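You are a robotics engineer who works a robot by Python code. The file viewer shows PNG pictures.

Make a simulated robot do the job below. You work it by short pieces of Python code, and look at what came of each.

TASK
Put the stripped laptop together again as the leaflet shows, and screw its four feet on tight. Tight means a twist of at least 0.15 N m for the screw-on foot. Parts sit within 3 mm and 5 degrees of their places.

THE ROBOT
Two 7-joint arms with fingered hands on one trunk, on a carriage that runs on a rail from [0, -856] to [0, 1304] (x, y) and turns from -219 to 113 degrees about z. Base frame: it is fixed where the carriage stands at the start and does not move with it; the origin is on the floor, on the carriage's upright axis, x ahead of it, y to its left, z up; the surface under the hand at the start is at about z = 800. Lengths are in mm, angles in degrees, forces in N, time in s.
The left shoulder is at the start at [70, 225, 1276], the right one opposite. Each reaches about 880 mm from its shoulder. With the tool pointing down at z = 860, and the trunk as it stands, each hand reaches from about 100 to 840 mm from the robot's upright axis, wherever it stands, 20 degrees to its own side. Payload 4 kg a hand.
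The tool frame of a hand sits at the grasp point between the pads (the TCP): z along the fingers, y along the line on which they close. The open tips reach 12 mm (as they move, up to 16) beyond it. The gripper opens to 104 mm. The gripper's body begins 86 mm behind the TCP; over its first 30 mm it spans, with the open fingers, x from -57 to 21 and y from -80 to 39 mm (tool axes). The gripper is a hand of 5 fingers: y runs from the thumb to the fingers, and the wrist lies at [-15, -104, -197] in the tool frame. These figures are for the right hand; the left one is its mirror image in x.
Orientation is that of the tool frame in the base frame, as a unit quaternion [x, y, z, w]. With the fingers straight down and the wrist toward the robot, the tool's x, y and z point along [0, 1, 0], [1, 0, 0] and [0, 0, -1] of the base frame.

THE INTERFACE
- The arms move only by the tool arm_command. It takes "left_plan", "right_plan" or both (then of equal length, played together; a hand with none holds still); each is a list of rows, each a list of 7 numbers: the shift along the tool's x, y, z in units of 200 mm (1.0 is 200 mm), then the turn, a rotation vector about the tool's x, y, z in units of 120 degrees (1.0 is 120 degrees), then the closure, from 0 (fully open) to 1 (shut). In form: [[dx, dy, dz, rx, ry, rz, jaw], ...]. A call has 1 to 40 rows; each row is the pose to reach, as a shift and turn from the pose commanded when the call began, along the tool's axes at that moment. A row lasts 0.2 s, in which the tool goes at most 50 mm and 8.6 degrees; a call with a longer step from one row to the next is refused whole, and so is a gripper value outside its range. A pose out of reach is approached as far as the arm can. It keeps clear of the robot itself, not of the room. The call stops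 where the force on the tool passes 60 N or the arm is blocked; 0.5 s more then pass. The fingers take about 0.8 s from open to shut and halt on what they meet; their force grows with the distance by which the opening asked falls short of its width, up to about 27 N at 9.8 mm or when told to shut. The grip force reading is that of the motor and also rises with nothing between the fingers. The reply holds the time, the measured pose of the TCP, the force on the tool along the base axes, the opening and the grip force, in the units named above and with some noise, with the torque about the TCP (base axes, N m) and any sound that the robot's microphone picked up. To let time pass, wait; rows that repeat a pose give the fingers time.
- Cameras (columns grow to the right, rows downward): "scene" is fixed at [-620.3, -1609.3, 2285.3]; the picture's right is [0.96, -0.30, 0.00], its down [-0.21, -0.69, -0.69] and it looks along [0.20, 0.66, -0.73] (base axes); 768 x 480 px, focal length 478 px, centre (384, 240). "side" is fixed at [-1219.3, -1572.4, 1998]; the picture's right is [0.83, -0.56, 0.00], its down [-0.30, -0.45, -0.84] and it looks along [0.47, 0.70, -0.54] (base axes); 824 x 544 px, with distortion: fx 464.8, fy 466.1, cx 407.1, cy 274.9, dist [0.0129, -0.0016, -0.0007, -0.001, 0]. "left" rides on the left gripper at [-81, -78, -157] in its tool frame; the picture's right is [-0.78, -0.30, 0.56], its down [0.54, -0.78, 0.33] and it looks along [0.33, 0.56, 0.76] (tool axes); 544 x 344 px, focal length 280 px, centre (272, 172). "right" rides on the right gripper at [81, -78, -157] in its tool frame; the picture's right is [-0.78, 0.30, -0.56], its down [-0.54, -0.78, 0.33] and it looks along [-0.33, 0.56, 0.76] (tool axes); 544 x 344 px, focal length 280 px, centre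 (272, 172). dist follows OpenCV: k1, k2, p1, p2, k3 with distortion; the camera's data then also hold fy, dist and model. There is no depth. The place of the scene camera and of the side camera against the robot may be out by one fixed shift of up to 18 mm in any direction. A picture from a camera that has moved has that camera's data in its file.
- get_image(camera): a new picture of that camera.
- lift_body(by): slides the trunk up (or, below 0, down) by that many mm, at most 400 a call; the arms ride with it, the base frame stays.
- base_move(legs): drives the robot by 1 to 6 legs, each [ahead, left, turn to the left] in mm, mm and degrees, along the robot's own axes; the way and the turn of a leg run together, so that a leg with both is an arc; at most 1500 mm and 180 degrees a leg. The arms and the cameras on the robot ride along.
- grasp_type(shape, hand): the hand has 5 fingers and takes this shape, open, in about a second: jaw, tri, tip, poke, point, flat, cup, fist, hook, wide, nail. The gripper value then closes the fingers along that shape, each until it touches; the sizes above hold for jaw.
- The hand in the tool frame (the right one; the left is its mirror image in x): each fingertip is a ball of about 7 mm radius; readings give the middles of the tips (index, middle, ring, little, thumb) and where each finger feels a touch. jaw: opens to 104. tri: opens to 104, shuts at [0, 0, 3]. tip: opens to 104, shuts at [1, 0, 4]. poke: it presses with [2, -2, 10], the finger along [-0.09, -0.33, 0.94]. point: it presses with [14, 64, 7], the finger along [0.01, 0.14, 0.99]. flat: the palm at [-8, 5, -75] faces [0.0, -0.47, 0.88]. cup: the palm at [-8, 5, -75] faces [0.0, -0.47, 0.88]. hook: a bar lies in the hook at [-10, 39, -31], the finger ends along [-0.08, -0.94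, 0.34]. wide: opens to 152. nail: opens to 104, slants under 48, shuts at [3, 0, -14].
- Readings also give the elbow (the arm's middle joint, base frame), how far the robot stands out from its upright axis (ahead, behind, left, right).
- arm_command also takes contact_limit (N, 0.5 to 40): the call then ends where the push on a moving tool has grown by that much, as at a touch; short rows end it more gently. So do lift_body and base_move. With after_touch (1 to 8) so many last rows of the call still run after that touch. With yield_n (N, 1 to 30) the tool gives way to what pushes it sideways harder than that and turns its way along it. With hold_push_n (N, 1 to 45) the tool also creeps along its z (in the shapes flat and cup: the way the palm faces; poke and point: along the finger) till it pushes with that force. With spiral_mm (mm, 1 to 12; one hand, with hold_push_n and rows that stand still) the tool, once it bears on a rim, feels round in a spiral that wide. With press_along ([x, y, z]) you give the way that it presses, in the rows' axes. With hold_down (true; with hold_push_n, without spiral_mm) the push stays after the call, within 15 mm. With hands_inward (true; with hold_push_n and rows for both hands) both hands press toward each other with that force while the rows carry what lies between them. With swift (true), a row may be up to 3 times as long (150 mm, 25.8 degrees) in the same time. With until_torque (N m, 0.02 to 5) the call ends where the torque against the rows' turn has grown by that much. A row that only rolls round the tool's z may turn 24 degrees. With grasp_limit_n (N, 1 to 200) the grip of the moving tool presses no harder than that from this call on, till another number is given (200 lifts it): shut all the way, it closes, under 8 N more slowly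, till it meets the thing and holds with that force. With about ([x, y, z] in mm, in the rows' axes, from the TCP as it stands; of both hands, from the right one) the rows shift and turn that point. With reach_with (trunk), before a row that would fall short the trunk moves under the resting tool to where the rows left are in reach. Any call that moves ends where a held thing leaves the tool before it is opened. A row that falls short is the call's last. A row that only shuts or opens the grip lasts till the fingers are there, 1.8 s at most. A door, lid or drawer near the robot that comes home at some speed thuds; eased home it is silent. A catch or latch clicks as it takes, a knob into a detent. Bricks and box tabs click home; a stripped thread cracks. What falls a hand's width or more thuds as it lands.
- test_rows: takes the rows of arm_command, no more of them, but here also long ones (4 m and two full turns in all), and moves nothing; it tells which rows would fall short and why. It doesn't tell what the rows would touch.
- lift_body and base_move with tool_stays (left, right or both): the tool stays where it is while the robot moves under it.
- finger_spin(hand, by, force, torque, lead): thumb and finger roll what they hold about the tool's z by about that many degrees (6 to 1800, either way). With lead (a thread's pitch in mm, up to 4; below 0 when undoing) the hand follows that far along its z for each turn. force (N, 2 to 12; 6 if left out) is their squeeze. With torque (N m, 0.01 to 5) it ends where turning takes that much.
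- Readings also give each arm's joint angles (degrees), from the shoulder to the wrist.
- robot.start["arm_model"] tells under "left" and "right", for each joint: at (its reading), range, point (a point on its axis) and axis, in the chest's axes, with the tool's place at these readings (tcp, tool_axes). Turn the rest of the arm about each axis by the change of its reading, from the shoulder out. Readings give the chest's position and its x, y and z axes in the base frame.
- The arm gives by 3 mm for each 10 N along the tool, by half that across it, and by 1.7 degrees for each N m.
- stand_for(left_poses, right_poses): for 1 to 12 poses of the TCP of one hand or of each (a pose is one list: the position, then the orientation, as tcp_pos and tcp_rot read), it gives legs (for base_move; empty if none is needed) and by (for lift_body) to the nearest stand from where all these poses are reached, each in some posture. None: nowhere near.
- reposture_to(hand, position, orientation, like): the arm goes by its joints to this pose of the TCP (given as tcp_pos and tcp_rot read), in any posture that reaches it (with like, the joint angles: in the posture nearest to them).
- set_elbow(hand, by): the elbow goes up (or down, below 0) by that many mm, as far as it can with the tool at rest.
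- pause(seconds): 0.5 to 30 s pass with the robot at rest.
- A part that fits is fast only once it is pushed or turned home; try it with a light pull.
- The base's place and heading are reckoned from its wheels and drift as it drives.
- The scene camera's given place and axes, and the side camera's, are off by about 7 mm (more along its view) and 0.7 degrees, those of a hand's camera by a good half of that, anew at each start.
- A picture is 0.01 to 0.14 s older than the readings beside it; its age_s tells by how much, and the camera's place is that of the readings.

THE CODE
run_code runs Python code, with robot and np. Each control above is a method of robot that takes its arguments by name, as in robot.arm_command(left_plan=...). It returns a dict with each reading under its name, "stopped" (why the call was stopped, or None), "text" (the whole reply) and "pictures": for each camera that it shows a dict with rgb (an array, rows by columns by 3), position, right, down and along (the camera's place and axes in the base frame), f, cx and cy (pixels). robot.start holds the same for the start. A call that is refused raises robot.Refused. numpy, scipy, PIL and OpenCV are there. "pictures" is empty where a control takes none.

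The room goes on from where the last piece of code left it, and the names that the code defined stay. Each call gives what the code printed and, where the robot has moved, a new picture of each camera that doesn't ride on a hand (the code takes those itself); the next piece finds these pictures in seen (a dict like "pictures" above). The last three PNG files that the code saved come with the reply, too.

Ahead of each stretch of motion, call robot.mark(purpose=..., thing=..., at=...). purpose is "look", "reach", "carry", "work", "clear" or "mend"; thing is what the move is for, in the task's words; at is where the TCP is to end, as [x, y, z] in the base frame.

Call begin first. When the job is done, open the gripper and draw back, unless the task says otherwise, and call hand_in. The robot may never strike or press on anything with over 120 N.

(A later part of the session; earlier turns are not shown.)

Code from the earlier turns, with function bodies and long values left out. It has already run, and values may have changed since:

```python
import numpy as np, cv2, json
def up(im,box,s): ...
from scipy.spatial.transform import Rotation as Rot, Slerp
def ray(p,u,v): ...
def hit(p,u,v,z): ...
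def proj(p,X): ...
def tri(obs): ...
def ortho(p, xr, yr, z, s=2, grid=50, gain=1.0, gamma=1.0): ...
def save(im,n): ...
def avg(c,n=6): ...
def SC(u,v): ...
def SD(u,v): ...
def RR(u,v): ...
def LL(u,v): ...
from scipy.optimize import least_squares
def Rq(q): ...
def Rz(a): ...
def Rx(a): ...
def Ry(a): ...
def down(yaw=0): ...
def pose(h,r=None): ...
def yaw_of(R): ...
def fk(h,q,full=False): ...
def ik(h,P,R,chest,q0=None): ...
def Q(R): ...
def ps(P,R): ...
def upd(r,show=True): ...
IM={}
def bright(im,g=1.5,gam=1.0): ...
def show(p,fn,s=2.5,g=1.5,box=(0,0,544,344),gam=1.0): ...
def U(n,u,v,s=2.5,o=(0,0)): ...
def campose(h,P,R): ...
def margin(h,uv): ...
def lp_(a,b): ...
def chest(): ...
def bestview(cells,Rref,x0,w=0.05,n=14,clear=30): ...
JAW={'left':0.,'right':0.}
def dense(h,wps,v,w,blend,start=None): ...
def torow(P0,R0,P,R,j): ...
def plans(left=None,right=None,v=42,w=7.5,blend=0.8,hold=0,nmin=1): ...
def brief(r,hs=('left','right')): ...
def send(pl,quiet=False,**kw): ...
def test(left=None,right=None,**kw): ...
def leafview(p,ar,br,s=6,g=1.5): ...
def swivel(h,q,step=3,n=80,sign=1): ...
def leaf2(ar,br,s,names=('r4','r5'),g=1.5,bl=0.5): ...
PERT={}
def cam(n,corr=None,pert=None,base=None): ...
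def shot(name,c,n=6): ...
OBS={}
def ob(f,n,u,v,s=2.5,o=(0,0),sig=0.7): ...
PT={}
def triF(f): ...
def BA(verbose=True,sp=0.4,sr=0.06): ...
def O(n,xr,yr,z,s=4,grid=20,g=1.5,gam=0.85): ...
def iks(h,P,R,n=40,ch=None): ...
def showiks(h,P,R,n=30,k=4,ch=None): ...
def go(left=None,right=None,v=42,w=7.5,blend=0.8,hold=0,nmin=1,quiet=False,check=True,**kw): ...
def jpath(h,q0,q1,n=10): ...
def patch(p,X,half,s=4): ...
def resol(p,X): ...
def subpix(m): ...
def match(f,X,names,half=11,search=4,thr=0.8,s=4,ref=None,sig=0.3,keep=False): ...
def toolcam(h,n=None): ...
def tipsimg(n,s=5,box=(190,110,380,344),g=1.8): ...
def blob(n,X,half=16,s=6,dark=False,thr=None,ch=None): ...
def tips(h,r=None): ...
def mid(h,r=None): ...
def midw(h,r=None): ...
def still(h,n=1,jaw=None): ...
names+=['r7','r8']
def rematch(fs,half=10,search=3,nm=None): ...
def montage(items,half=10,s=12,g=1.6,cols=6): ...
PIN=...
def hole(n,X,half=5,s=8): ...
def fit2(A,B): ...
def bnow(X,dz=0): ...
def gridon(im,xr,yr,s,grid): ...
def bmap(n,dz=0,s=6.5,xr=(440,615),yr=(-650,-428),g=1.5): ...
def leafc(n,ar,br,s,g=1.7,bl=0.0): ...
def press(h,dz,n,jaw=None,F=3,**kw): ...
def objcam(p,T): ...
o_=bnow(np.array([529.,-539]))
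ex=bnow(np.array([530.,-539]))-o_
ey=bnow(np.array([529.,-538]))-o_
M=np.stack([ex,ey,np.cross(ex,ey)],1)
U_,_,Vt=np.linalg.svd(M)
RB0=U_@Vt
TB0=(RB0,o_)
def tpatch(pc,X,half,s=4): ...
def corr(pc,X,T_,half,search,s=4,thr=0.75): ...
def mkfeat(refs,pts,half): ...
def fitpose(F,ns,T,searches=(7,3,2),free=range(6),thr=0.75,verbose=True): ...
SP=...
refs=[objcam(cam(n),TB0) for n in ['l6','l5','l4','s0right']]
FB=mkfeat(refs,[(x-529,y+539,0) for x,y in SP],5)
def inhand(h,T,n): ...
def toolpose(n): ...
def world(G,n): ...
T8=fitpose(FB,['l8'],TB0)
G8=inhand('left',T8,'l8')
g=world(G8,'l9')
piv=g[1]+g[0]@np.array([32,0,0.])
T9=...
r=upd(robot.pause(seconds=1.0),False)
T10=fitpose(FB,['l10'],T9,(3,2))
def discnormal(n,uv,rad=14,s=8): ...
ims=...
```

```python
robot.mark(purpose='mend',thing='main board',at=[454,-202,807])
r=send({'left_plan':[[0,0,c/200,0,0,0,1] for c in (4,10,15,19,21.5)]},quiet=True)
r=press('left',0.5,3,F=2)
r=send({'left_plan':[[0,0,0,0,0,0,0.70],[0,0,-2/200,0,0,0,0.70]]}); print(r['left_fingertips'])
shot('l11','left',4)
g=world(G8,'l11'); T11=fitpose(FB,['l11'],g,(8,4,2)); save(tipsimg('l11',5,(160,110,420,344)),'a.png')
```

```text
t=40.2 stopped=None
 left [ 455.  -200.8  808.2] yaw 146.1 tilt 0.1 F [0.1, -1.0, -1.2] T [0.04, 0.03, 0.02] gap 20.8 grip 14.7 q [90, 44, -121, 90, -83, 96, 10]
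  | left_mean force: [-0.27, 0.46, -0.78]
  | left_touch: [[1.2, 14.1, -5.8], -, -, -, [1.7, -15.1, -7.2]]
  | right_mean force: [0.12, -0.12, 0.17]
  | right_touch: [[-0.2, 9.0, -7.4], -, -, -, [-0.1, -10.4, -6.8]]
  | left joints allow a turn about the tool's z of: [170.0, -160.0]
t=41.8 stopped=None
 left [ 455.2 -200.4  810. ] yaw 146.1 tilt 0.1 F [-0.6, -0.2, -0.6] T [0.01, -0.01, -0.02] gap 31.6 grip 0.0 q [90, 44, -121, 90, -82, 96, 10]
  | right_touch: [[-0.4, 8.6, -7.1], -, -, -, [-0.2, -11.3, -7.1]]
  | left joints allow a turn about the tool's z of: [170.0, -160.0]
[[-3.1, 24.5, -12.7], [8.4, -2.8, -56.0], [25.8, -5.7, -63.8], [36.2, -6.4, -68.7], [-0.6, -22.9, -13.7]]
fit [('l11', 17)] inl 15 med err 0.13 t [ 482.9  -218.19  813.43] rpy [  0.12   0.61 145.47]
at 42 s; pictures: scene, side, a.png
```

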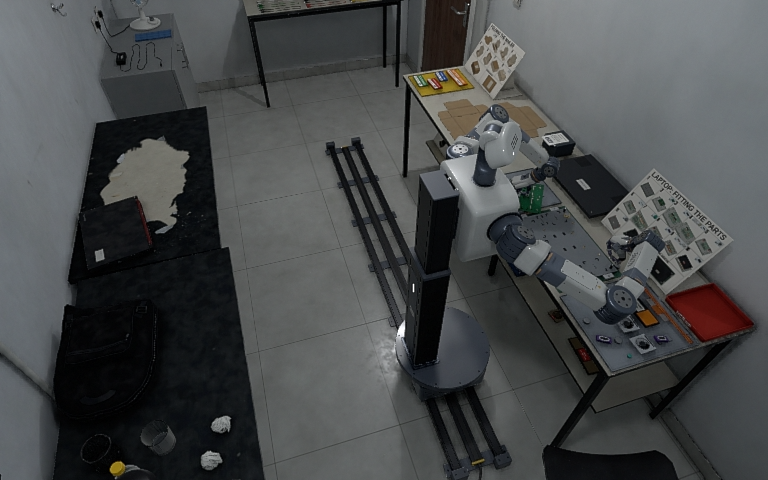

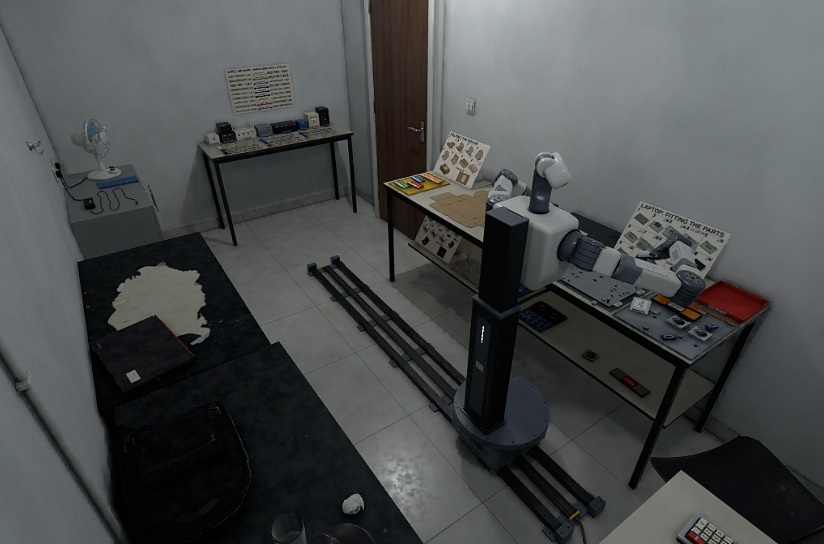

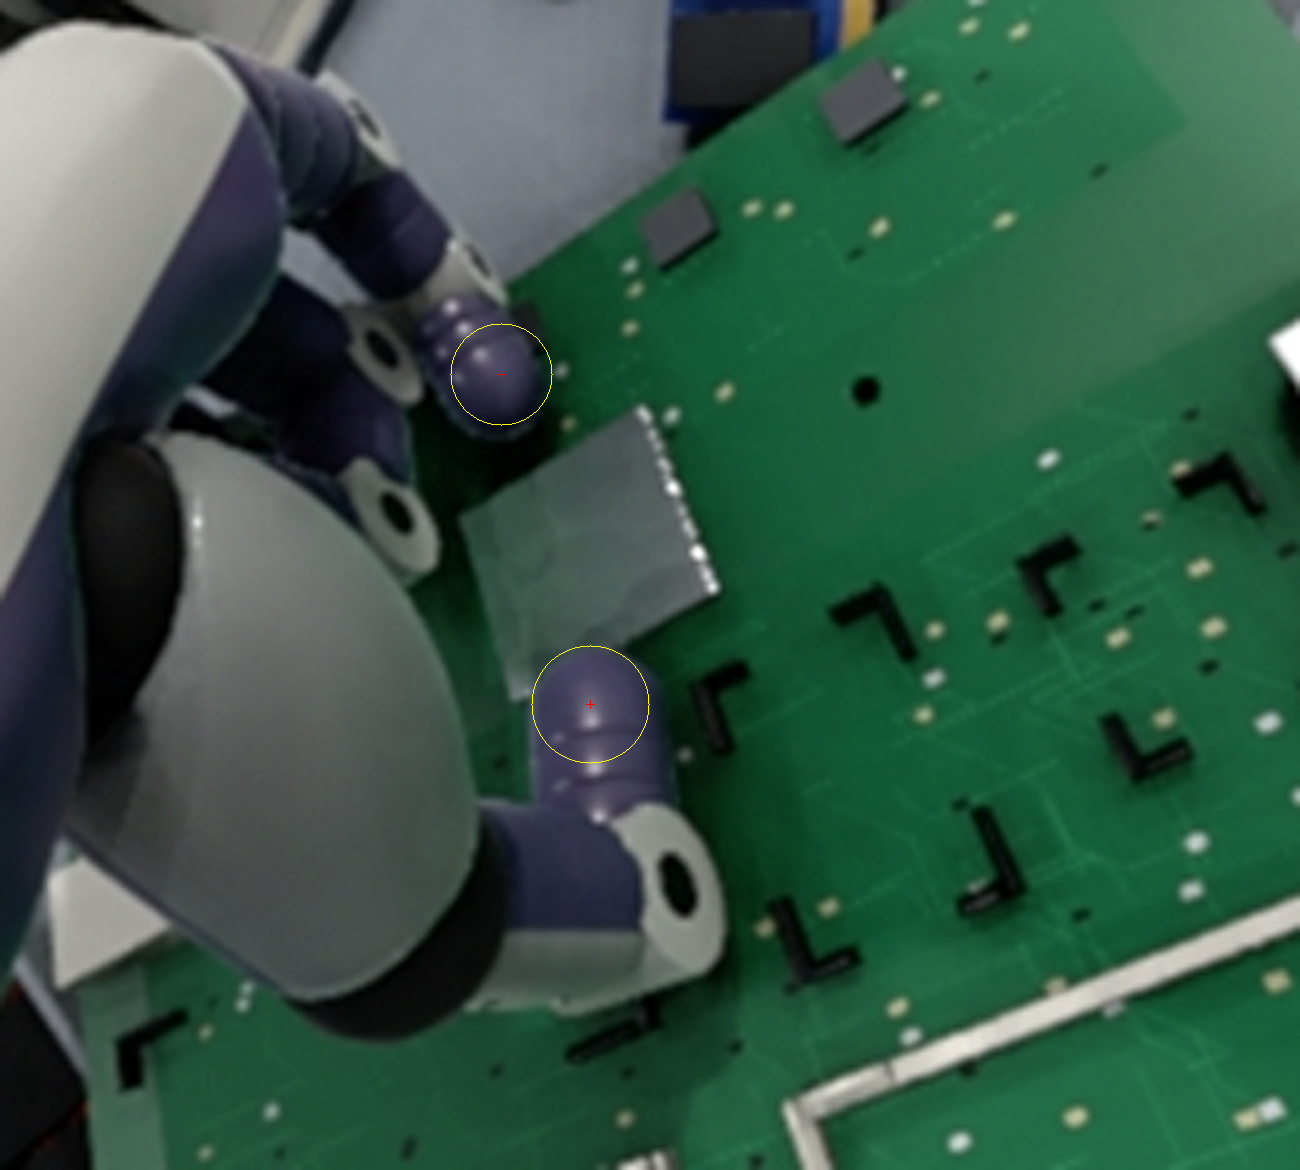

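```python
P=T11[0]@np.array([32.8,3.3,0])+T11[1]; P[2]=808.5; R=down(145.47+9)
robot.mark(purpose='mend',thing='main board',at=[P[0],P[1],806])
go([(P,R)],blend=0.4,quiet=True)
r=press('left',1.5,4,F=2.5)
if r['left_wrist_force'][2]<1.2: r=press('left',0.5,3,F=2.5)
r=send(still('left',5,1.0),hold_push_n=2.5,grasp_limit_n=22); print(r['left_fingertips'])
shot('l12','left',4); T12=fitpose(FB,['l12'],T11,(5,3,2)); G12=inhand('left',T12,'l12')
```

```text
t=43.8 stopped=None
 left [ 455.4 -204.9  805.9] yaw 154.4 tilt 0.0 F [0.1, -0.1, 4.2] T [-0.01, -0.04, -0.08] gap 31.0 grip 0.1 q [89, 44, -120, 87, -79, 96, 15]
  | left_mean force: [-0.09, -0.1, 2.8]
  | left_touch: [[-6.1, 18.6, -6.4], -, -, -, [0.5, -23.7, -6.9]]
  | right_mean force: [-0.32, -0.2, 0.14]
  | right_touch: [[-0.4, 9.1, -7.6], -, -, -, [0.4, -10.5, -6.8]]
  | left joints allow a turn about the tool's z of: [170.0, -160.0]
t=45.3 stopped=None
 left [ 453.9 -204.1  807.3] yaw 154.1 tilt 0.1 F [-0.5, 0.2, 2.5] T [-0.01, -0.03, -0.16] gap 23.0 grip 22.4 q [89, 44, -120, 88, -79, 96, 15]
  | left_mean force: [0.51, -0.21, 3.17]
  | left_touch: [[2.5, 14.2, -7.9], -, -, -, [-6.9, -17.1, -7.6]]
  | right_mean force: [0.16, -0.32, -0.05]
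  | right_touch: [[-0.2, 9.1, -7.2], -, -, -, [-0.3, -11.0, -6.6]]
  | left joints allow a turn about the tool's z of: [170.0, -160.0]
[[-2.8, 19.1, -12.7], [9.1, -4.3, -55.3], [24.8, -7.1, -63.3], [36.4, -6.7, -68.4], [-1.9, -19.6, -14.8]]
fit [('l12', 14)] inl 13 med err 0.12 t [ 483.98 -219.25  814.02] rpy [ -0.     0.67 145.67]
at 45 s; pictures: scene, side
```

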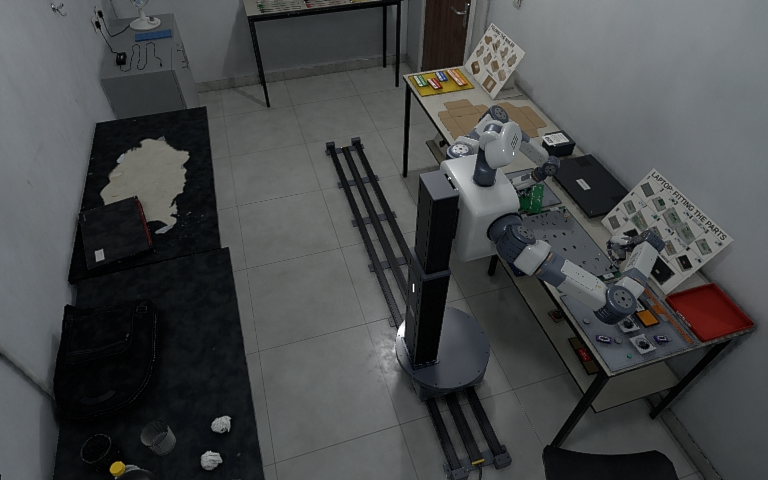

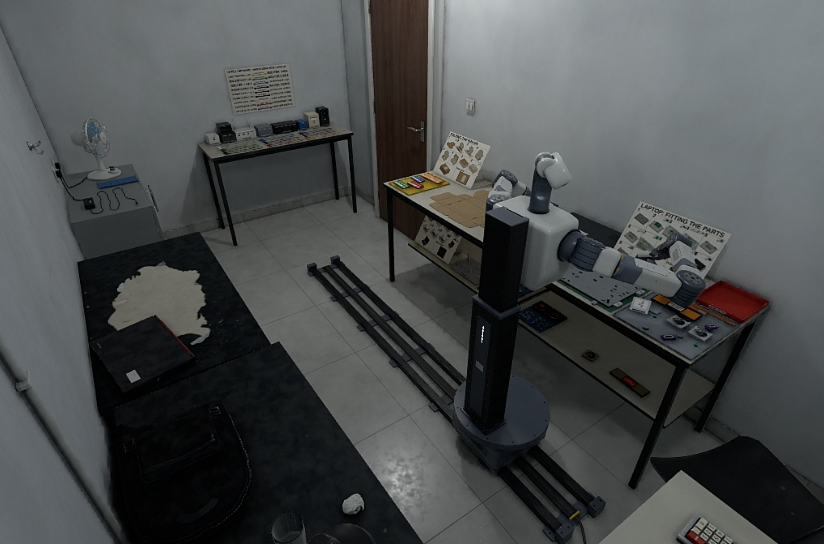

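```python
robot.mark(purpose='carry',thing='main board',at=[454,-204,820])
r=send({'left_plan':[[0,0,c/200,0,0,0,1] for c in (-1.5,-4,-8,-12,-14,-14)]}); print(r['left_fingertips'])
shot('l13','left',4); T13=fitpose(FB,['l13'],world(G12,'l13'),(8,4,2))
def brep(T,n):
    G=inhand('left',T,n); print(n,'CPU far/near face mid in tool',G[0]@np.array([46.3,0,0])+G[1],G[0]@np.array([18.3,0,0])+G[1],'corner z',[float(round((T[0]@np.array([a,b,-1.6])+T[1])[2],1)) for a in (79,-80) for b in (104,-104)]); return G
brep(T12,'l12'); G13=brep(T13,'l13'); show(IM['l13'],'a.png')
```

```text
t=46.7 stopped=None
 left [ 454.3 -203.9  821.5] yaw 154.7 tilt 0.2 F [0.3, -0.6, -0.8] T [0.01, 0.06, 0.03] gap 20.9 grip 21.9 q [91, 45, -119, 88, -78, 97, 16]
  | left_touch: [[2.5, 12.9, -6.3], -, -, -, [-3.4, -15.9, -5.3]]
  | right_touch: [[-0.7, 9.0, -7.0], -, -, -, [0.0, -11.0, -7.0]]
  | left joints allow a turn about the tool's z of: [170.0, -160.0]
[[-2.0, 18.1, -13.2], [9.1, -1.9, -59.2], [24.3, -4.9, -65.0], [37.0, -4.8, -70.3], [-2.5, -19.7, -13.0]]
fit [('l13', 16)] inl 15 med err 0.18 t [ 485.86 -215.11  823.86] rpy [  1.91  -2.68 150.51]
l12 CPU far/near face mid in tool [-6.59 12.97 -5.66] [ -2.5  -14.73  -6.01] corner z [811.5, 811.5, 813.4, 813.4]
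l13 CPU far/near face mid in tool [-6.69 12.5  -5.53] [ -4.63 -15.39  -4.28] corner z [829.4, 822.5, 822.0, 815.1]
at 47 s; pictures: scene, side, a.png
```

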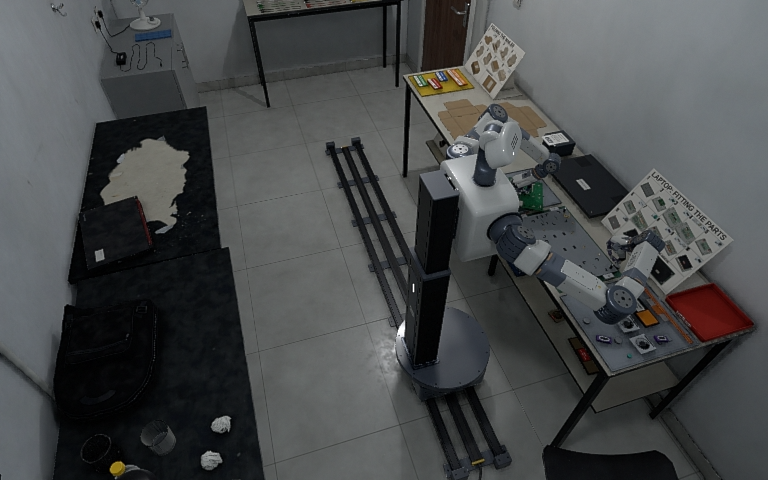

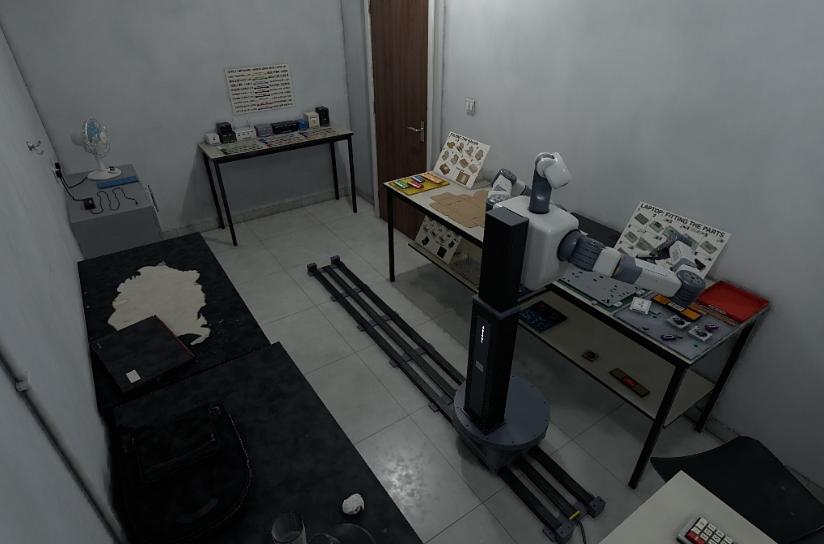

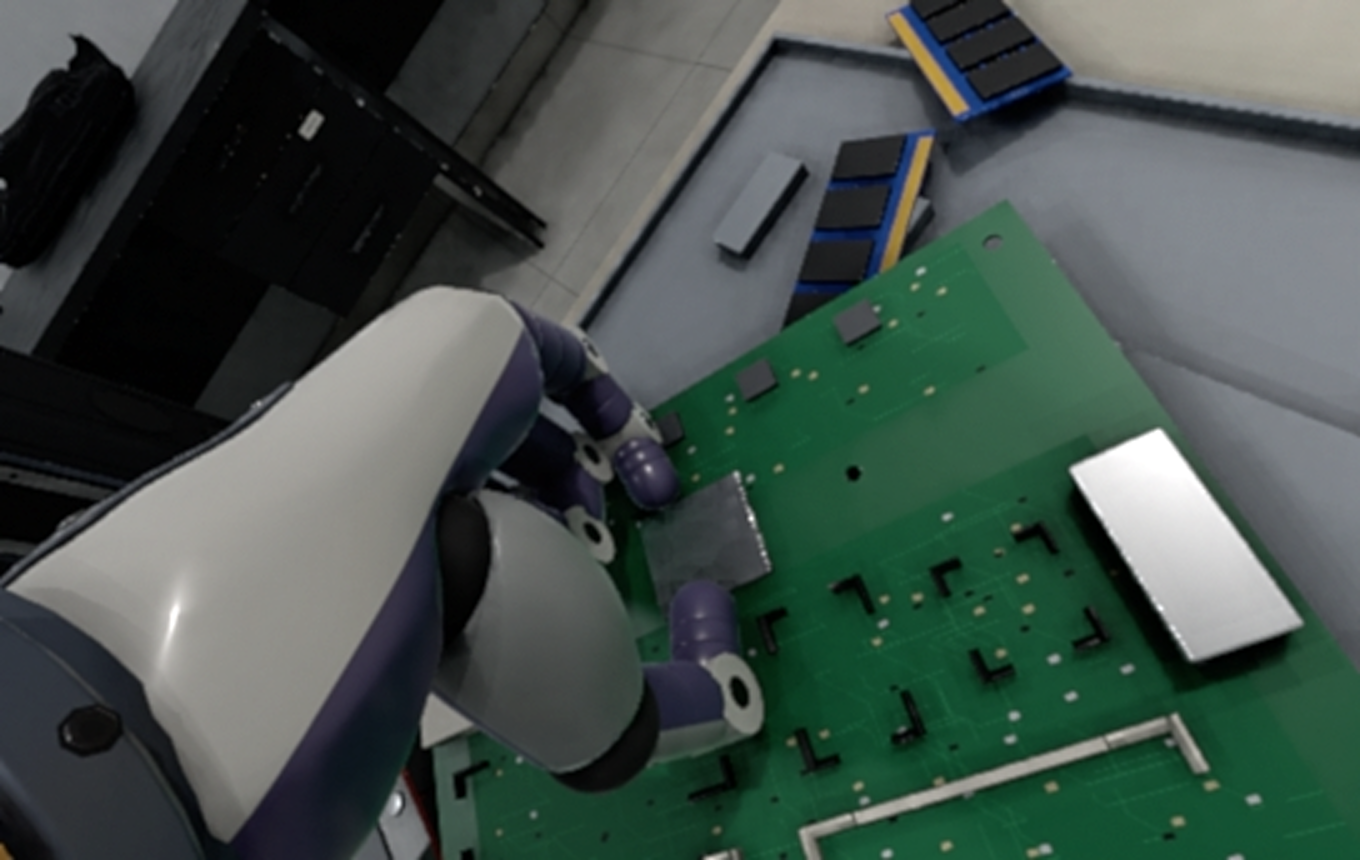

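```python
def tool_for(G,Robj,tobj):
    R=Robj@G[0].T; return tobj-R@G[1],R
Pt,Rt=tool_for(G13,np.eye(3),np.array([529,-539,838.]))
P0,R0=pose('left')
Rm=Slerp([0,1],Rot.from_matrix([R0,Rt]))([0.03,0.93]).as_matrix()
wp=[(P0+[0,0,28],Rm[0],None,12),([Pt[0]-3,Pt[1]+12,868],Rm[1],None,20),(Pt,Rt,None,12)]
print(Pt,yaw_of(Rt))
robot.mark(purpose='carry',thing='main board',at=Pt.tolist())
r=go(wp,w=5.6,blend=1.0); print(r['left_fingertips'])
shot('l14','left'); shot('r12','right'); show(IM['l14'],'a.png'); show(IM['r12'],'b.png')
```

```text
[ 562.1  -533.42  832.86] 4.1275051193499745
t=53.8 stopped=None
 left [ 561.  -533.6  831.8] yaw 4.2 tilt 2.9 F [0.7, 0.3, -2.1] T [0.03, -0.04, -0.04] gap 20.3 grip 22.4 q [96, 13, -123, 98, -128, 61, -72]
  | left_touch: [[1.9, 13.0, -6.7], -, -, -, [-2.2, -15.6, -6.8]]
  | right_touch: [[-0.2, 8.9, -7.0], -, -, -, [-0.3, -11.2, -6.8]]
  | left joints allow a turn about the tool's z of: [50.0, -140.0]
[[-1.5, 19.1, -12.5], [9.1, -1.9, -59.2], [24.3, -4.9, -65.0], [37.0, -4.8, -70.3], [-0.5, -19.9, -13.9]]
at 54 s; pictures: scene, side, a.png, b.png
```

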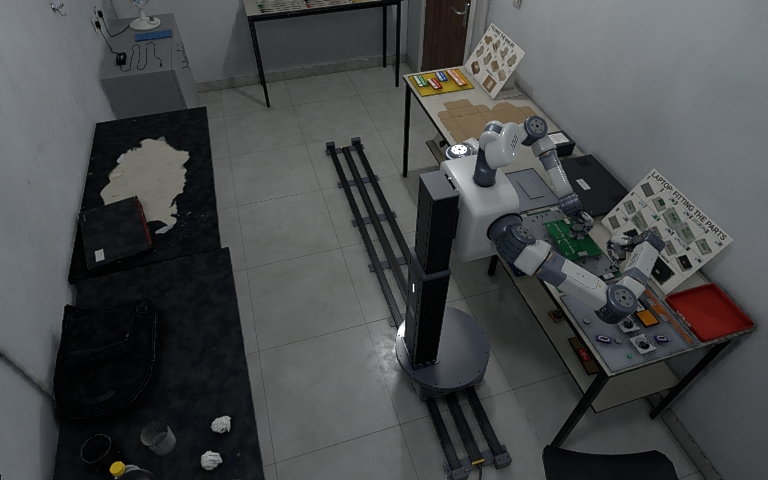

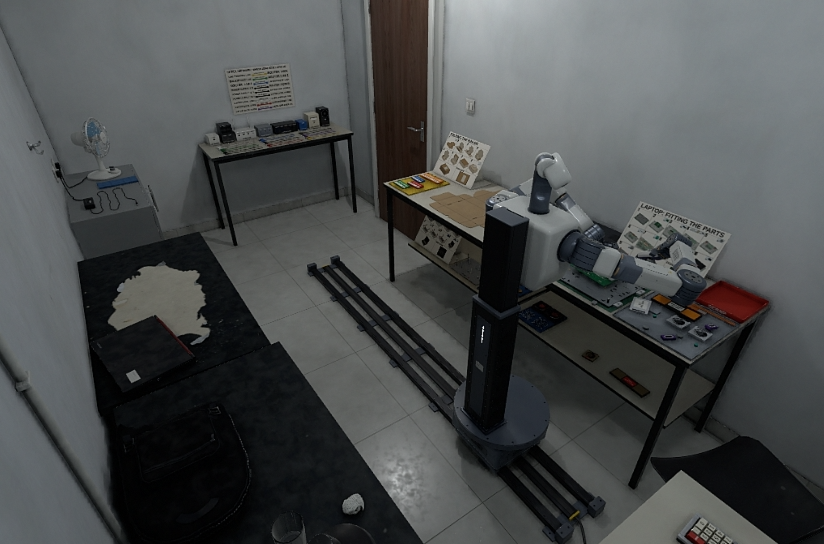

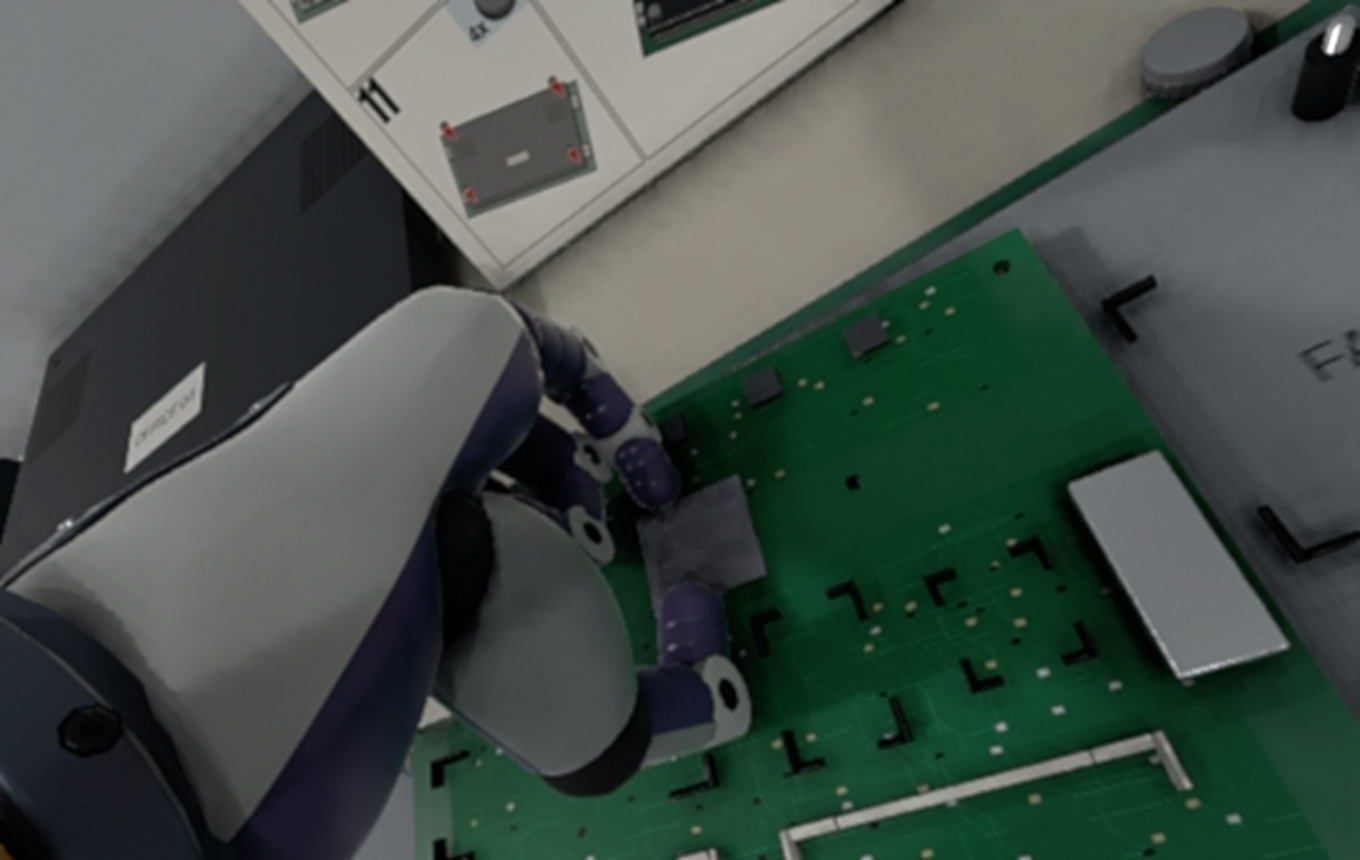

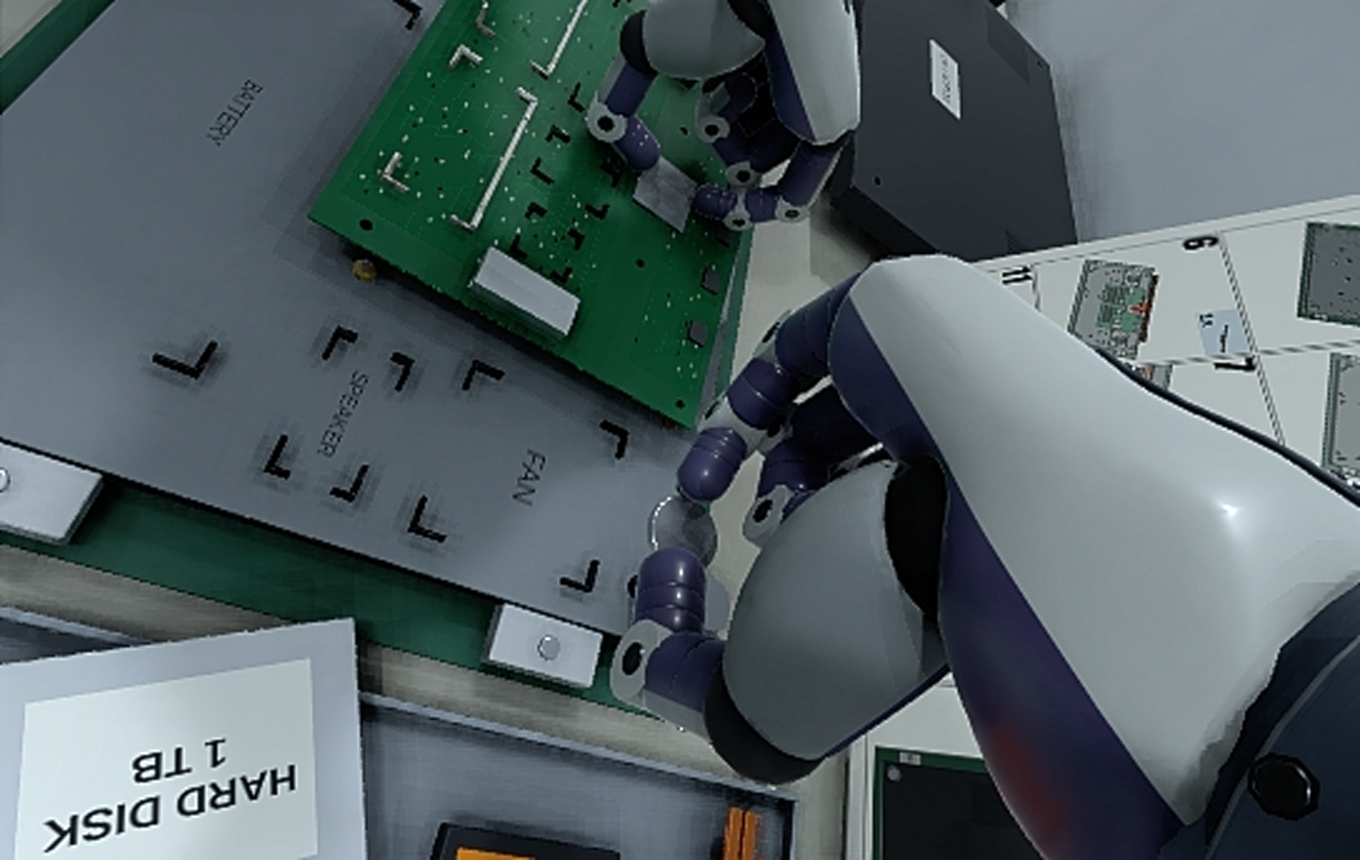

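```python
names+=['r11']
rematch(['A','B','C','D','k2','k4','k5','k6','k7','k8','k9','tFANR','tSPR','clFR'],half=10)
for f,X in {'tBAT':(402,-597,814),'k3':(431,-692,816),'k17':(486,-664,816),'k18':(465,-664,816),'k19':(486,-714,816),'k20':(465,-714,816)}.items(): print(f,match(f,X,names,half=10))
BA(False)
print({n:np.round(v,2).tolist() for n,v in PERT.items() if n in('r11','r6','l3','r7')})
def register(n,fs,half=9,search=3,verbose=True):
    # per-picture correction from known still marks
    obs=[]
    for f in fs:
        X=PT[f]; c=cam(n)
        if resol(c,X)<0.35 or patch(c,X,half)[1]<0.99: continue
        best=max(((resol(cam(m),X)*(0.3+max(0,(ray(cam(m),*proj(cam(m),X))@ray(c,*proj(c,X))))**8),m) for m in OBS[f] if m!=n and patch(cam(m),X,half)[1]>0.99),default=None)
        if best is None: continue
        T_=cv2.GaussianBlur(patch(cam(best[1]),X,half)[0],(0,0),2.4); uv=corr(c,X,T_-T_.mean((0,1)),half,search,thr=0.85)
        if uv is not None: obs.append((f,X,uv))
    if not obs: print(n,'no marks'); return
    X=np.array([o[1] for o in obs]); UV=np.array([o[2] for o in obs])
    def res(x): return np.r_[((proj(cam(n,pert=x),X)-UV)/0.35).ravel(),x/([0.5]*3+[0.07]*3)]
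    s=least_squares(res,np.zeros(6),loss='soft_l1'); PERT[n]=s.x
    if verbose: print('reg',n,s.x,[(o[0],np.round(e*.35,1).tolist()) for o,e in zip(obs,s.fun[:-6].reshape(-1,2))])
CF=['k1','k2','k3','k4','k5','k6','k7','k8','k9','k10','k11','k12','k13','k14','k15','k16','k17','k18','k19','k20','tBAT','tDRV','tFANL','tFANR','tSPL','tSPR']
CF=[f for f in CF if f in PT]
register('r12',CF); register('l14',CF)
g=world(G13,'l14'); piv=g[1]+g[0]@np.array([32,0,0.]); Rr=Rx(3); g=(Rr@g[0],piv+Rr@(g[1]-piv))
Ta=fitpose(FB,['l14'],g,(8,4,2)); Tb=fitpose(FB,['r12'],Ta,(3,2)); T14=fitpose(FB,['l14','r12'],Ta,(3,2)); G14=brep(T14,'l14')
save(montage([(n,PIN[k]+(816.3,)) for n in ['r6','r11'] for k in PIN],g=1.9),'a.png')
```

```text
tBAT ['r6', 'r11']
k3 ['r11', 'r6']
k17 ['r11', 'l1', 'r1', 'l2', 'r6', 'r7']
k18 ['r11', 'l1', 'r6']
k19 ['r11', 'l1', 'r1', 'l2', 'r2']
k20 ['r11', 'l1', 'r1', 'l2', 'r2']
cost 52.3 n 282 
L [-3.3   1.41  1.27 -0.09  0.12  0.  ] +- [0.76 0.79 0.61 0.11 0.12 0.08] 
R [ 2.29  5.19  5.53 -0.29  0.02 -0.67] +- [0.53 0.54 0.51 0.09 0.09 0.05] 
base {0: array([-0.55, -0.48,  0.11])}
{'l3': [-0.15, 0.3, 0.38, -0.01, -0.02, 0.03], 'r6': [0.43, 0.36, -0.41, -0.02, 0.01, -0.01], 'r7': [0.1, 0.33, 0.32, -0.04, 0.02, 0.01], 'r11': [-0.32, -0.01, -0.01, -0.02, -0.01, 0.04]}
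reg r12 [-0.23  0.1  -0.17 -0.01 -0.02  0.02] [('k3', [-0.1, 0.0]), ('k6', [-0.0, 0.1]), ('k7', [0.0, 0.2]), ('k8', [-0.0, -0.1]), ('k9', [-0.1, 0.0]), ('k17', [-0.0, -0.0]), ('k18', [0.2, 0.1]), ('k19', [-0.2, 0.1]), ('k20', [-0.1, 0.1]), ('tBAT', [0.1, -0.1]), ('tFANR', [0.1, -0.2]), ('tSPR', [0.1, -0.2])]
l14 no marks
fit [('l14', 15)] inl 14 med err 0.16 t [ 529.45 -536.5   837.36] rpy [ 3.49  1.68 -1.65]
fit [('r12', 20)] inl 20 med err 0.25 t [ 527.48 -536.84  838.41] rpy [ 3.2   1.81 -1.65]
fit [('l14', 15), ('r12', 20)] inl 14 med err 0.86 t [ 528.44 -536.04  837.61] rpy [ 2.94  0.85 -2.24]
l14 CPU far/near face mid in tool [-5.72 12.34 -4.76] [ -2.55 -15.47  -4.23] corner z [840.2, 829.5, 842.5, 831.9]
at 54 s; pictures: a.png
```

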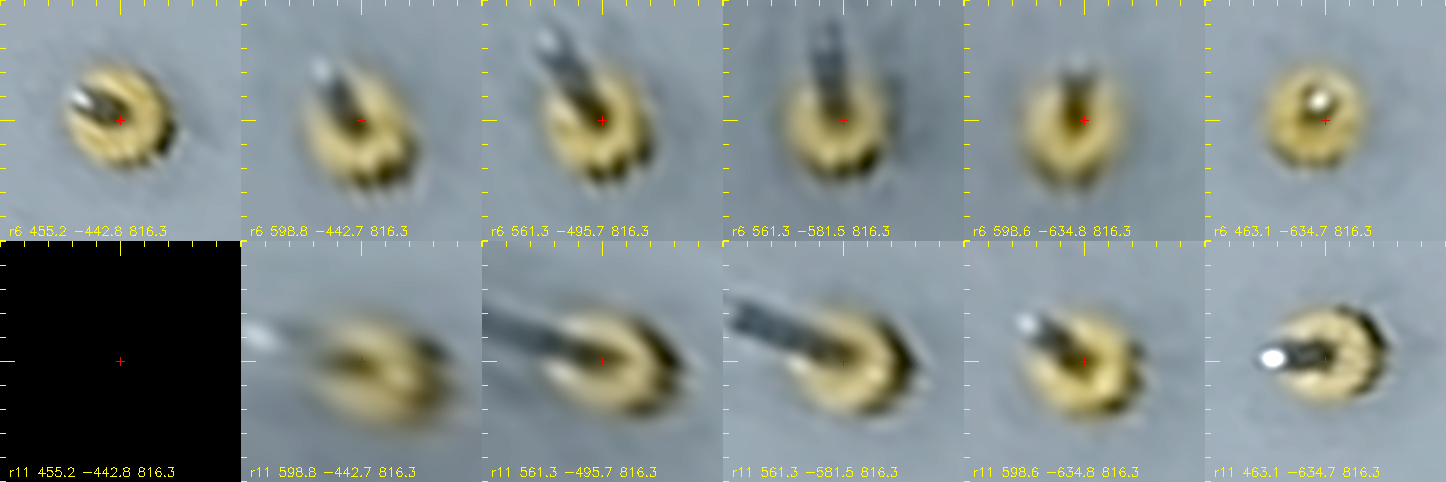

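```python
save(montage([(n,X) for X in [(575,-655,816),(514,-655,816),(543.5,-675,813.9)] for n in ['l14','r12','l2','l1']],half=12,s=12,cols=4,g=1.9),'a.png')
print(IM['l14']['state']['left_tcp_pos'],toolpose('l14'))
```

```text
[561.0, -533.6, 831.8] (array([ 561.81, -533.23,  832.45]), array([[-0.08,  1.  , -0.04],
       [ 1.  ,  0.07, -0.03],
       [-0.03, -0.04, -1.  ]]))
at 54 s; pictures: a.png
```

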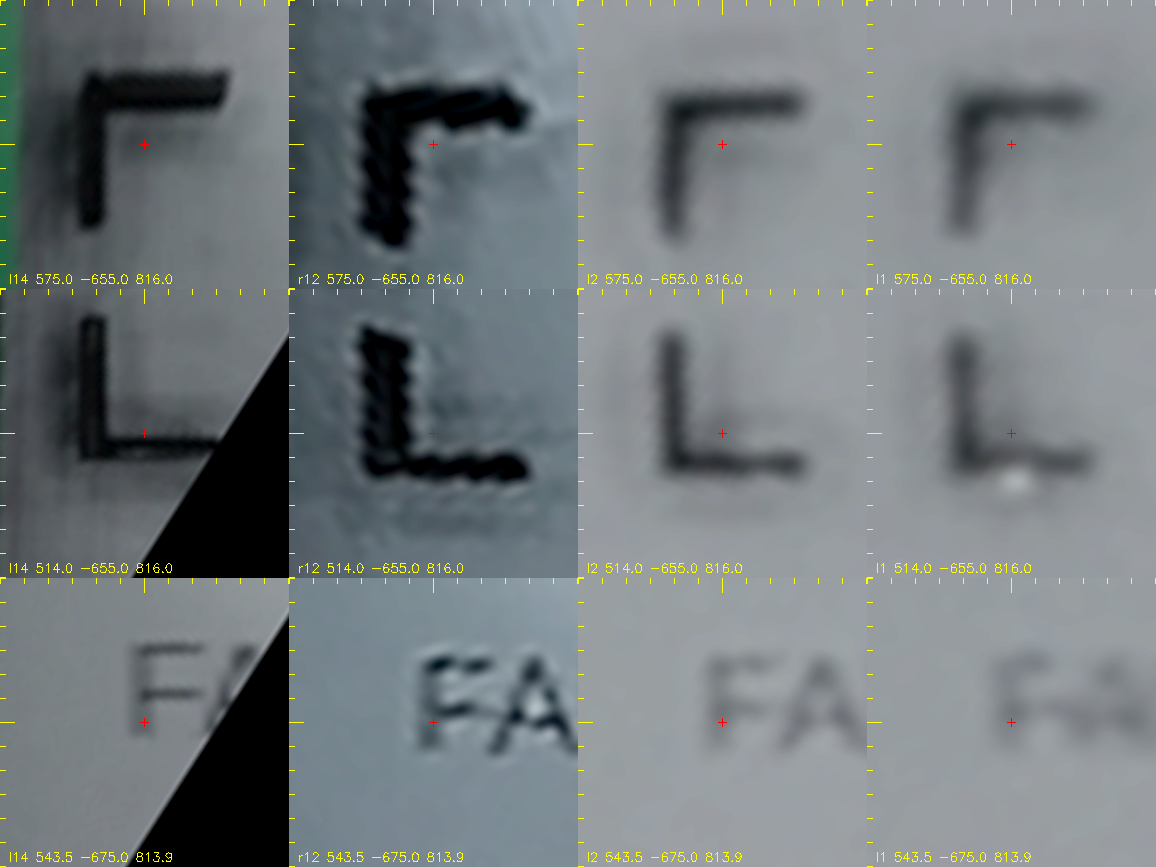

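```python
def mo(n,X,dx,dy): c=cam(n); return (c,*proj(c,np.array(X,float)+[dx,dy,0]))
print('SR tip',tri([mo('r6',PIN['SR']+(816.3,),7.9,1.2),mo('r11',PIN['SR']+(816.3,),3.7,9.0)]))
print('FR tip',tri([mo('r6',PIN['FR']+(816.3,),4.6,0.6),mo('r11',PIN['FR']+(816.3,),3.2,4.7)]))
print('NR tip',tri([mo('r6',PIN['NR']+(816.3,),1.7,0.5),mo('r11',PIN['NR']+(816.3,),0.3,4.4)]))
for f,X in {'k6s':(575.5,-654,815.5),'k7s':(515.5,-653,815.5),'tF':(545.5,-676,813.9)}.items(): print(f,match(f,X,['l1','l2','r6','r11','r1'],half=6 if f!='tF' else 4.5))
BA(False)
import inspect
SIGP=[1.0]*3+[0.07]*3
def register(n,fs,half=9,search=3,verbose=True,thr=0.85):
    obs=[]; PERT.pop(n,None)
    for f in fs:
        X=PT[f]; c=cam(n); hf=HALF.get(f,half)
        if resol(c,X)<0.35 or patch(c,X,hf)[1]<0.99: continue
        best=max(((resol(cam(m),X)*(0.3+max(0,(ray(cam(m),*proj(cam(m),X))@ray(c,*proj(c,X))))**8),m) for m in OBS[f] if m!=n and patch(cam(m),X,hf)[1]>0.99),default=None)
        if best is None: continue
        T_=cv2.GaussianBlur(patch(cam(best[1]),X,hf)[0],(0,0),2.4); A=cv2.GaussianBlur(patch(c,X,hf+search)[0],(0,0),2.4)
        z=subpix(cv2.matchTemplate(A,T_-T_.mean((0,1)),cv2.TM_CCOEFF_NORMED))
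        if z is not None and z[2]>thr: obs.append((f,X,proj(c,X+[search-z[0]/4,search-z[1]/4,0])))
    if not obs: print(n,'no marks'); return
    X=np.array([o[1] for o in obs]); UV=np.array([o[2] for o in obs])
    def res(x): return np.r_[((proj(cam(n,pert=x),X)-UV)/0.35).ravel(),x/SIGP]
    s=least_squares(res,np.zeros(6),loss='soft_l1'); PERT[n]=s.x
    if verbose: print('reg',n,'shift',cam(n)['position']-cam(n,pert=np.zeros(6))['position'],s.x[3:],'n',len(obs),'max err %.2f'%np.abs(s.fun[:-6]*.35).max(),[o[0] for o in obs])
HALF={'k6s':6,'k7s':5,'tF':4.5}; CF+=['k6s','k7s','tF']
register('r12',CF); register('l14',CF,thr=0.75)
Ta=fitpose(FB,['l14'],Ta,(3,2)); Tb=fitpose(FB,['r12'],Ta,(3,2)); T14=fitpose(FB,['l14','r12'],Ta,(3,2)); G14=brep(T14,'l14')
```

```text
SR tip (array([ 561.71, -581.36,  826.62]), [[-0.4, 0.5], [0.7, -0.0]])
FR tip (array([ 598.91, -633.71,  821.82]), [[-0.1, 0.1], [0.1, -0.0]])
NR tip (array([ 463.44, -633.69,  821.25]), [[0.1, -0.1], [-0.2, -0.0]])
k6s ['r11', 'l1', 'l2', 'r6', 'r1']
k7s ['r11', 'l1', 'l2', 'r1']
tF ['r11', 'l2', 'r6']
cost 53.8 n 297 
L [-3.32  1.38  1.27 -0.09  0.12  0.  ] +- [0.75 0.79 0.61 0.11 0.12 0.08] 
R [ 2.31  5.19  5.54 -0.3   0.02 -0.66] +- [0.52 0.53 0.51 0.09 0.08 0.05] 
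base {0: array([-0.54, -0.52,  0.11])}
reg r12 shift [-0.28 -0.26 -0.08] [-0.01 -0.    0.02] n 15 max err 0.22 ['k3', 'k6', 'k7', 'k8', 'k9', 'k17', 'k18', 'k19', 'k20', 'tBAT', 'tFANR', 'tSPR', 'k6s', 'k7s', 'tF']
reg l14 shift [-1.43 -0.61  0.21] [-0.02  0.01 -0.01] n 2 max err 0.29 ['k6s', 'k7s']
fit [('l14', 15)] inl 14 med err 0.15 t [ 527.95 -537.12  837.58] rpy [ 3.49  1.71 -1.63]
fit [('r12', 20)] inl 20 med err 0.25 t [ 527.49 -536.86  838.4 ] rpy [ 3.21  1.81 -1.66]
fit [('l14', 15), ('r12', 20)] inl 32 med err 0.32 t [ 527.57 -537.17  838.56] rpy [ 3.15  2.09 -1.66]
l14 CPU far/near face mid in tool [-5.81 12.97 -4.57] [ -2.93 -14.88  -4.61] corner z [839.8, 828.4, 845.6, 834.2]
at 54 s; pictures: none, as the robot has not moved
```

```python
def delta(h,Tcur,Tgoal,n):
    # tool pose (in the readings' terms) that takes the held thing from Tcur to Tgoal
    Pc,Rc=toolpose(n); dR=Tgoal[0]@Tcur[0].T; Pn=Tgoal[1]+dR@(Pc-Tcur[1]); P,R=pose(h)
    return P+(Pn-Pc),dR@R
T14=(Rot.from_euler('xyz',[3.3,1.8,-1.65],degrees=True).as_matrix(),np.array([527.6,-537.05,838.2]))
GOALB=np.array([529.2,-538.8,0])
Pn,Rn=delta('left',T14,(np.eye(3),GOALB+[0,0,830.5]),'l14')
robot.mark(purpose='carry',thing='main board',at=Pn.tolist())
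r=go([(Pn,Rn)],v=4,w=2,blend=0.5,hold=1)
def bmeas(a,b,T):
    shot(a,'left',4); shot(b,'right',4); register(b,CF); register(a,CF,thr=0.75)
    Ta=fitpose(FB,[a],T,(6,3,2)); Tb=fitpose(FB,[b],Ta,(3,2)); return fitpose(FB,[a,b],Ta,(3,2))
T15=bmeas('l15','r13',(np.eye(3),GOALB+[0,0,830.5]))
```

```text
t=54.9 stopped=None
 left [ 561.8 -534.8  825.5] yaw 5.6 tilt 5.5 F [-0.4, 0.4, -2.6] T [0.03, -0.06, 0.0] gap 20.3 grip 22.7 q [94, 15, -122, 98, -133, 60, -67]
  | left_touch: [[2.4, 14.1, -7.2], -, -, -, [-0.7, -14.4, -7.1]]
  | right_touch: [[0.2, 9.0, -6.4], -, -, -, [0.1, -11.1, -6.4]]
  | left joints allow a turn about the tool's z of: [90.0, -290.0]
reg r13 shift [-0.27 -0.16 -0.18] [-0.01 -0.01  0.02] n 13 max err 0.21 ['k3', 'k7', 'k8', 'k9', 'k17', 'k18', 'k19', 'k20', 'tBAT', 'tSPR', 'k6s', 'k7s', 'tF']
reg l15 shift [-1.33 -1.62 -0.78] [-0.01  0.02  0.01] n 1 max err 0.07 ['k6s']
fit [('l15', 14)] inl 13 med err 0.13 t [ 529.31 -539.33  828.86] rpy [ 0.06 -0.06  0.23]
fit [('r13', 21)] inl 21 med err 0.27 t [ 528.69 -539.1   830.71] rpy [-0.38  0.15  0.14]
fit [('l15', 13), ('r13', 21)] inl 30 med err 0.42 t [ 528.73 -539.33  830.71] rpy [-0.43  0.47  0.12]
at 55 s; pictures: scene, side
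```

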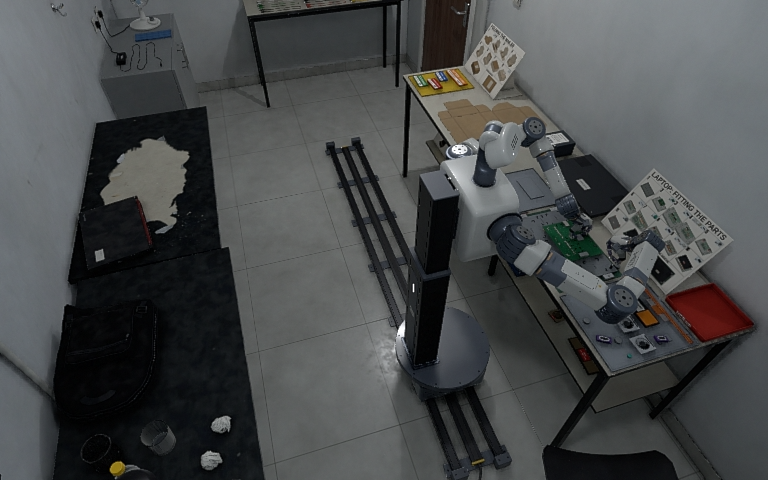

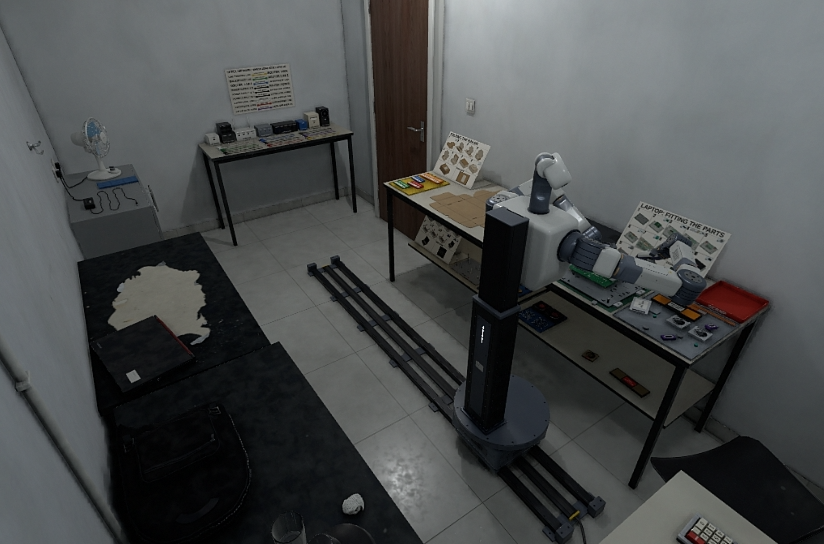

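```python
def wrows(h,ds,jaw=None):
    P,R=pose(h); js=jaw if isinstance(jaw,list) else [JAW[h] if jaw is None else jaw]*len(ds)
    return {h+'_plan':[list(map(float,R.T@np.array(d,float)/200))+[0,0,0,j] for d,j in zip(ds,js)]}
robot.mark(purpose='carry',thing='main board',at=[562,-534.5,812.5])
r=send(wrows('left',[[0.4,0.35,-z] for z in np.arange(0.5,14.6,1.5)]),contact_limit=3)
T16=bmeas('l16','r14',(np.eye(3),GOALB+[0,0,830.5+r['left_tcp_pos'][2]-825.5])); show(IM['r14'],'a.png',s=4,box=(80,0,330,200),g=2.2)
```

```text
t=57.2 stopped=None
 left [ 562.7 -535.2  811.7] yaw 5.6 tilt 5.5 F [0.2, 0.8, -0.5] T [0.01, -0.07, 0.02] gap 20.3 grip 22.2 q [93, 14, -123, 97, -134, 59, -67]
  | left_touch: [[2.0, 14.1, -7.1], -, -, -, [-0.4, -14.9, -6.6]]
  | right_touch: [[0.3, 8.7, -6.9], -, -, -, [-0.3, -10.6, -6.8]]
  | left joints allow a turn about the tool's z of: [90.0, -290.0]
reg r14 shift [-0.3  -0.18 -0.11] [-0.01 -0.01  0.02] n 14 max err 0.27 ['k3', 'k7', 'k8', 'k9', 'k17', 'k18', 'k19', 'k20', 'tBAT', 'tFANR', 'tSPR', 'k6s', 'k7s', 'tF']
reg l16 shift [-0.85 -0.56 -0.31] [-0.01  0.01  0.01] n 2 max err 0.30 ['k6', 'k6s']
fit [('l16', 13)] inl 12 med err 0.14 t [ 530.64 -539.06  816.34] rpy [-0.01 -0.3   0.1 ]
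fit [('r14', 21)] inl 21 med err 0.19 t [ 529.83 -539.37  817.87] rpy [-0.31 -0.18  0.15]
fit [('l16', 13), ('r14', 21)] inl 30 med err 0.33 t [ 530.12 -539.13  817.43] rpy [-0.43  0.1   0.12]
at 57 s; pictures: scene, side, a.png
```

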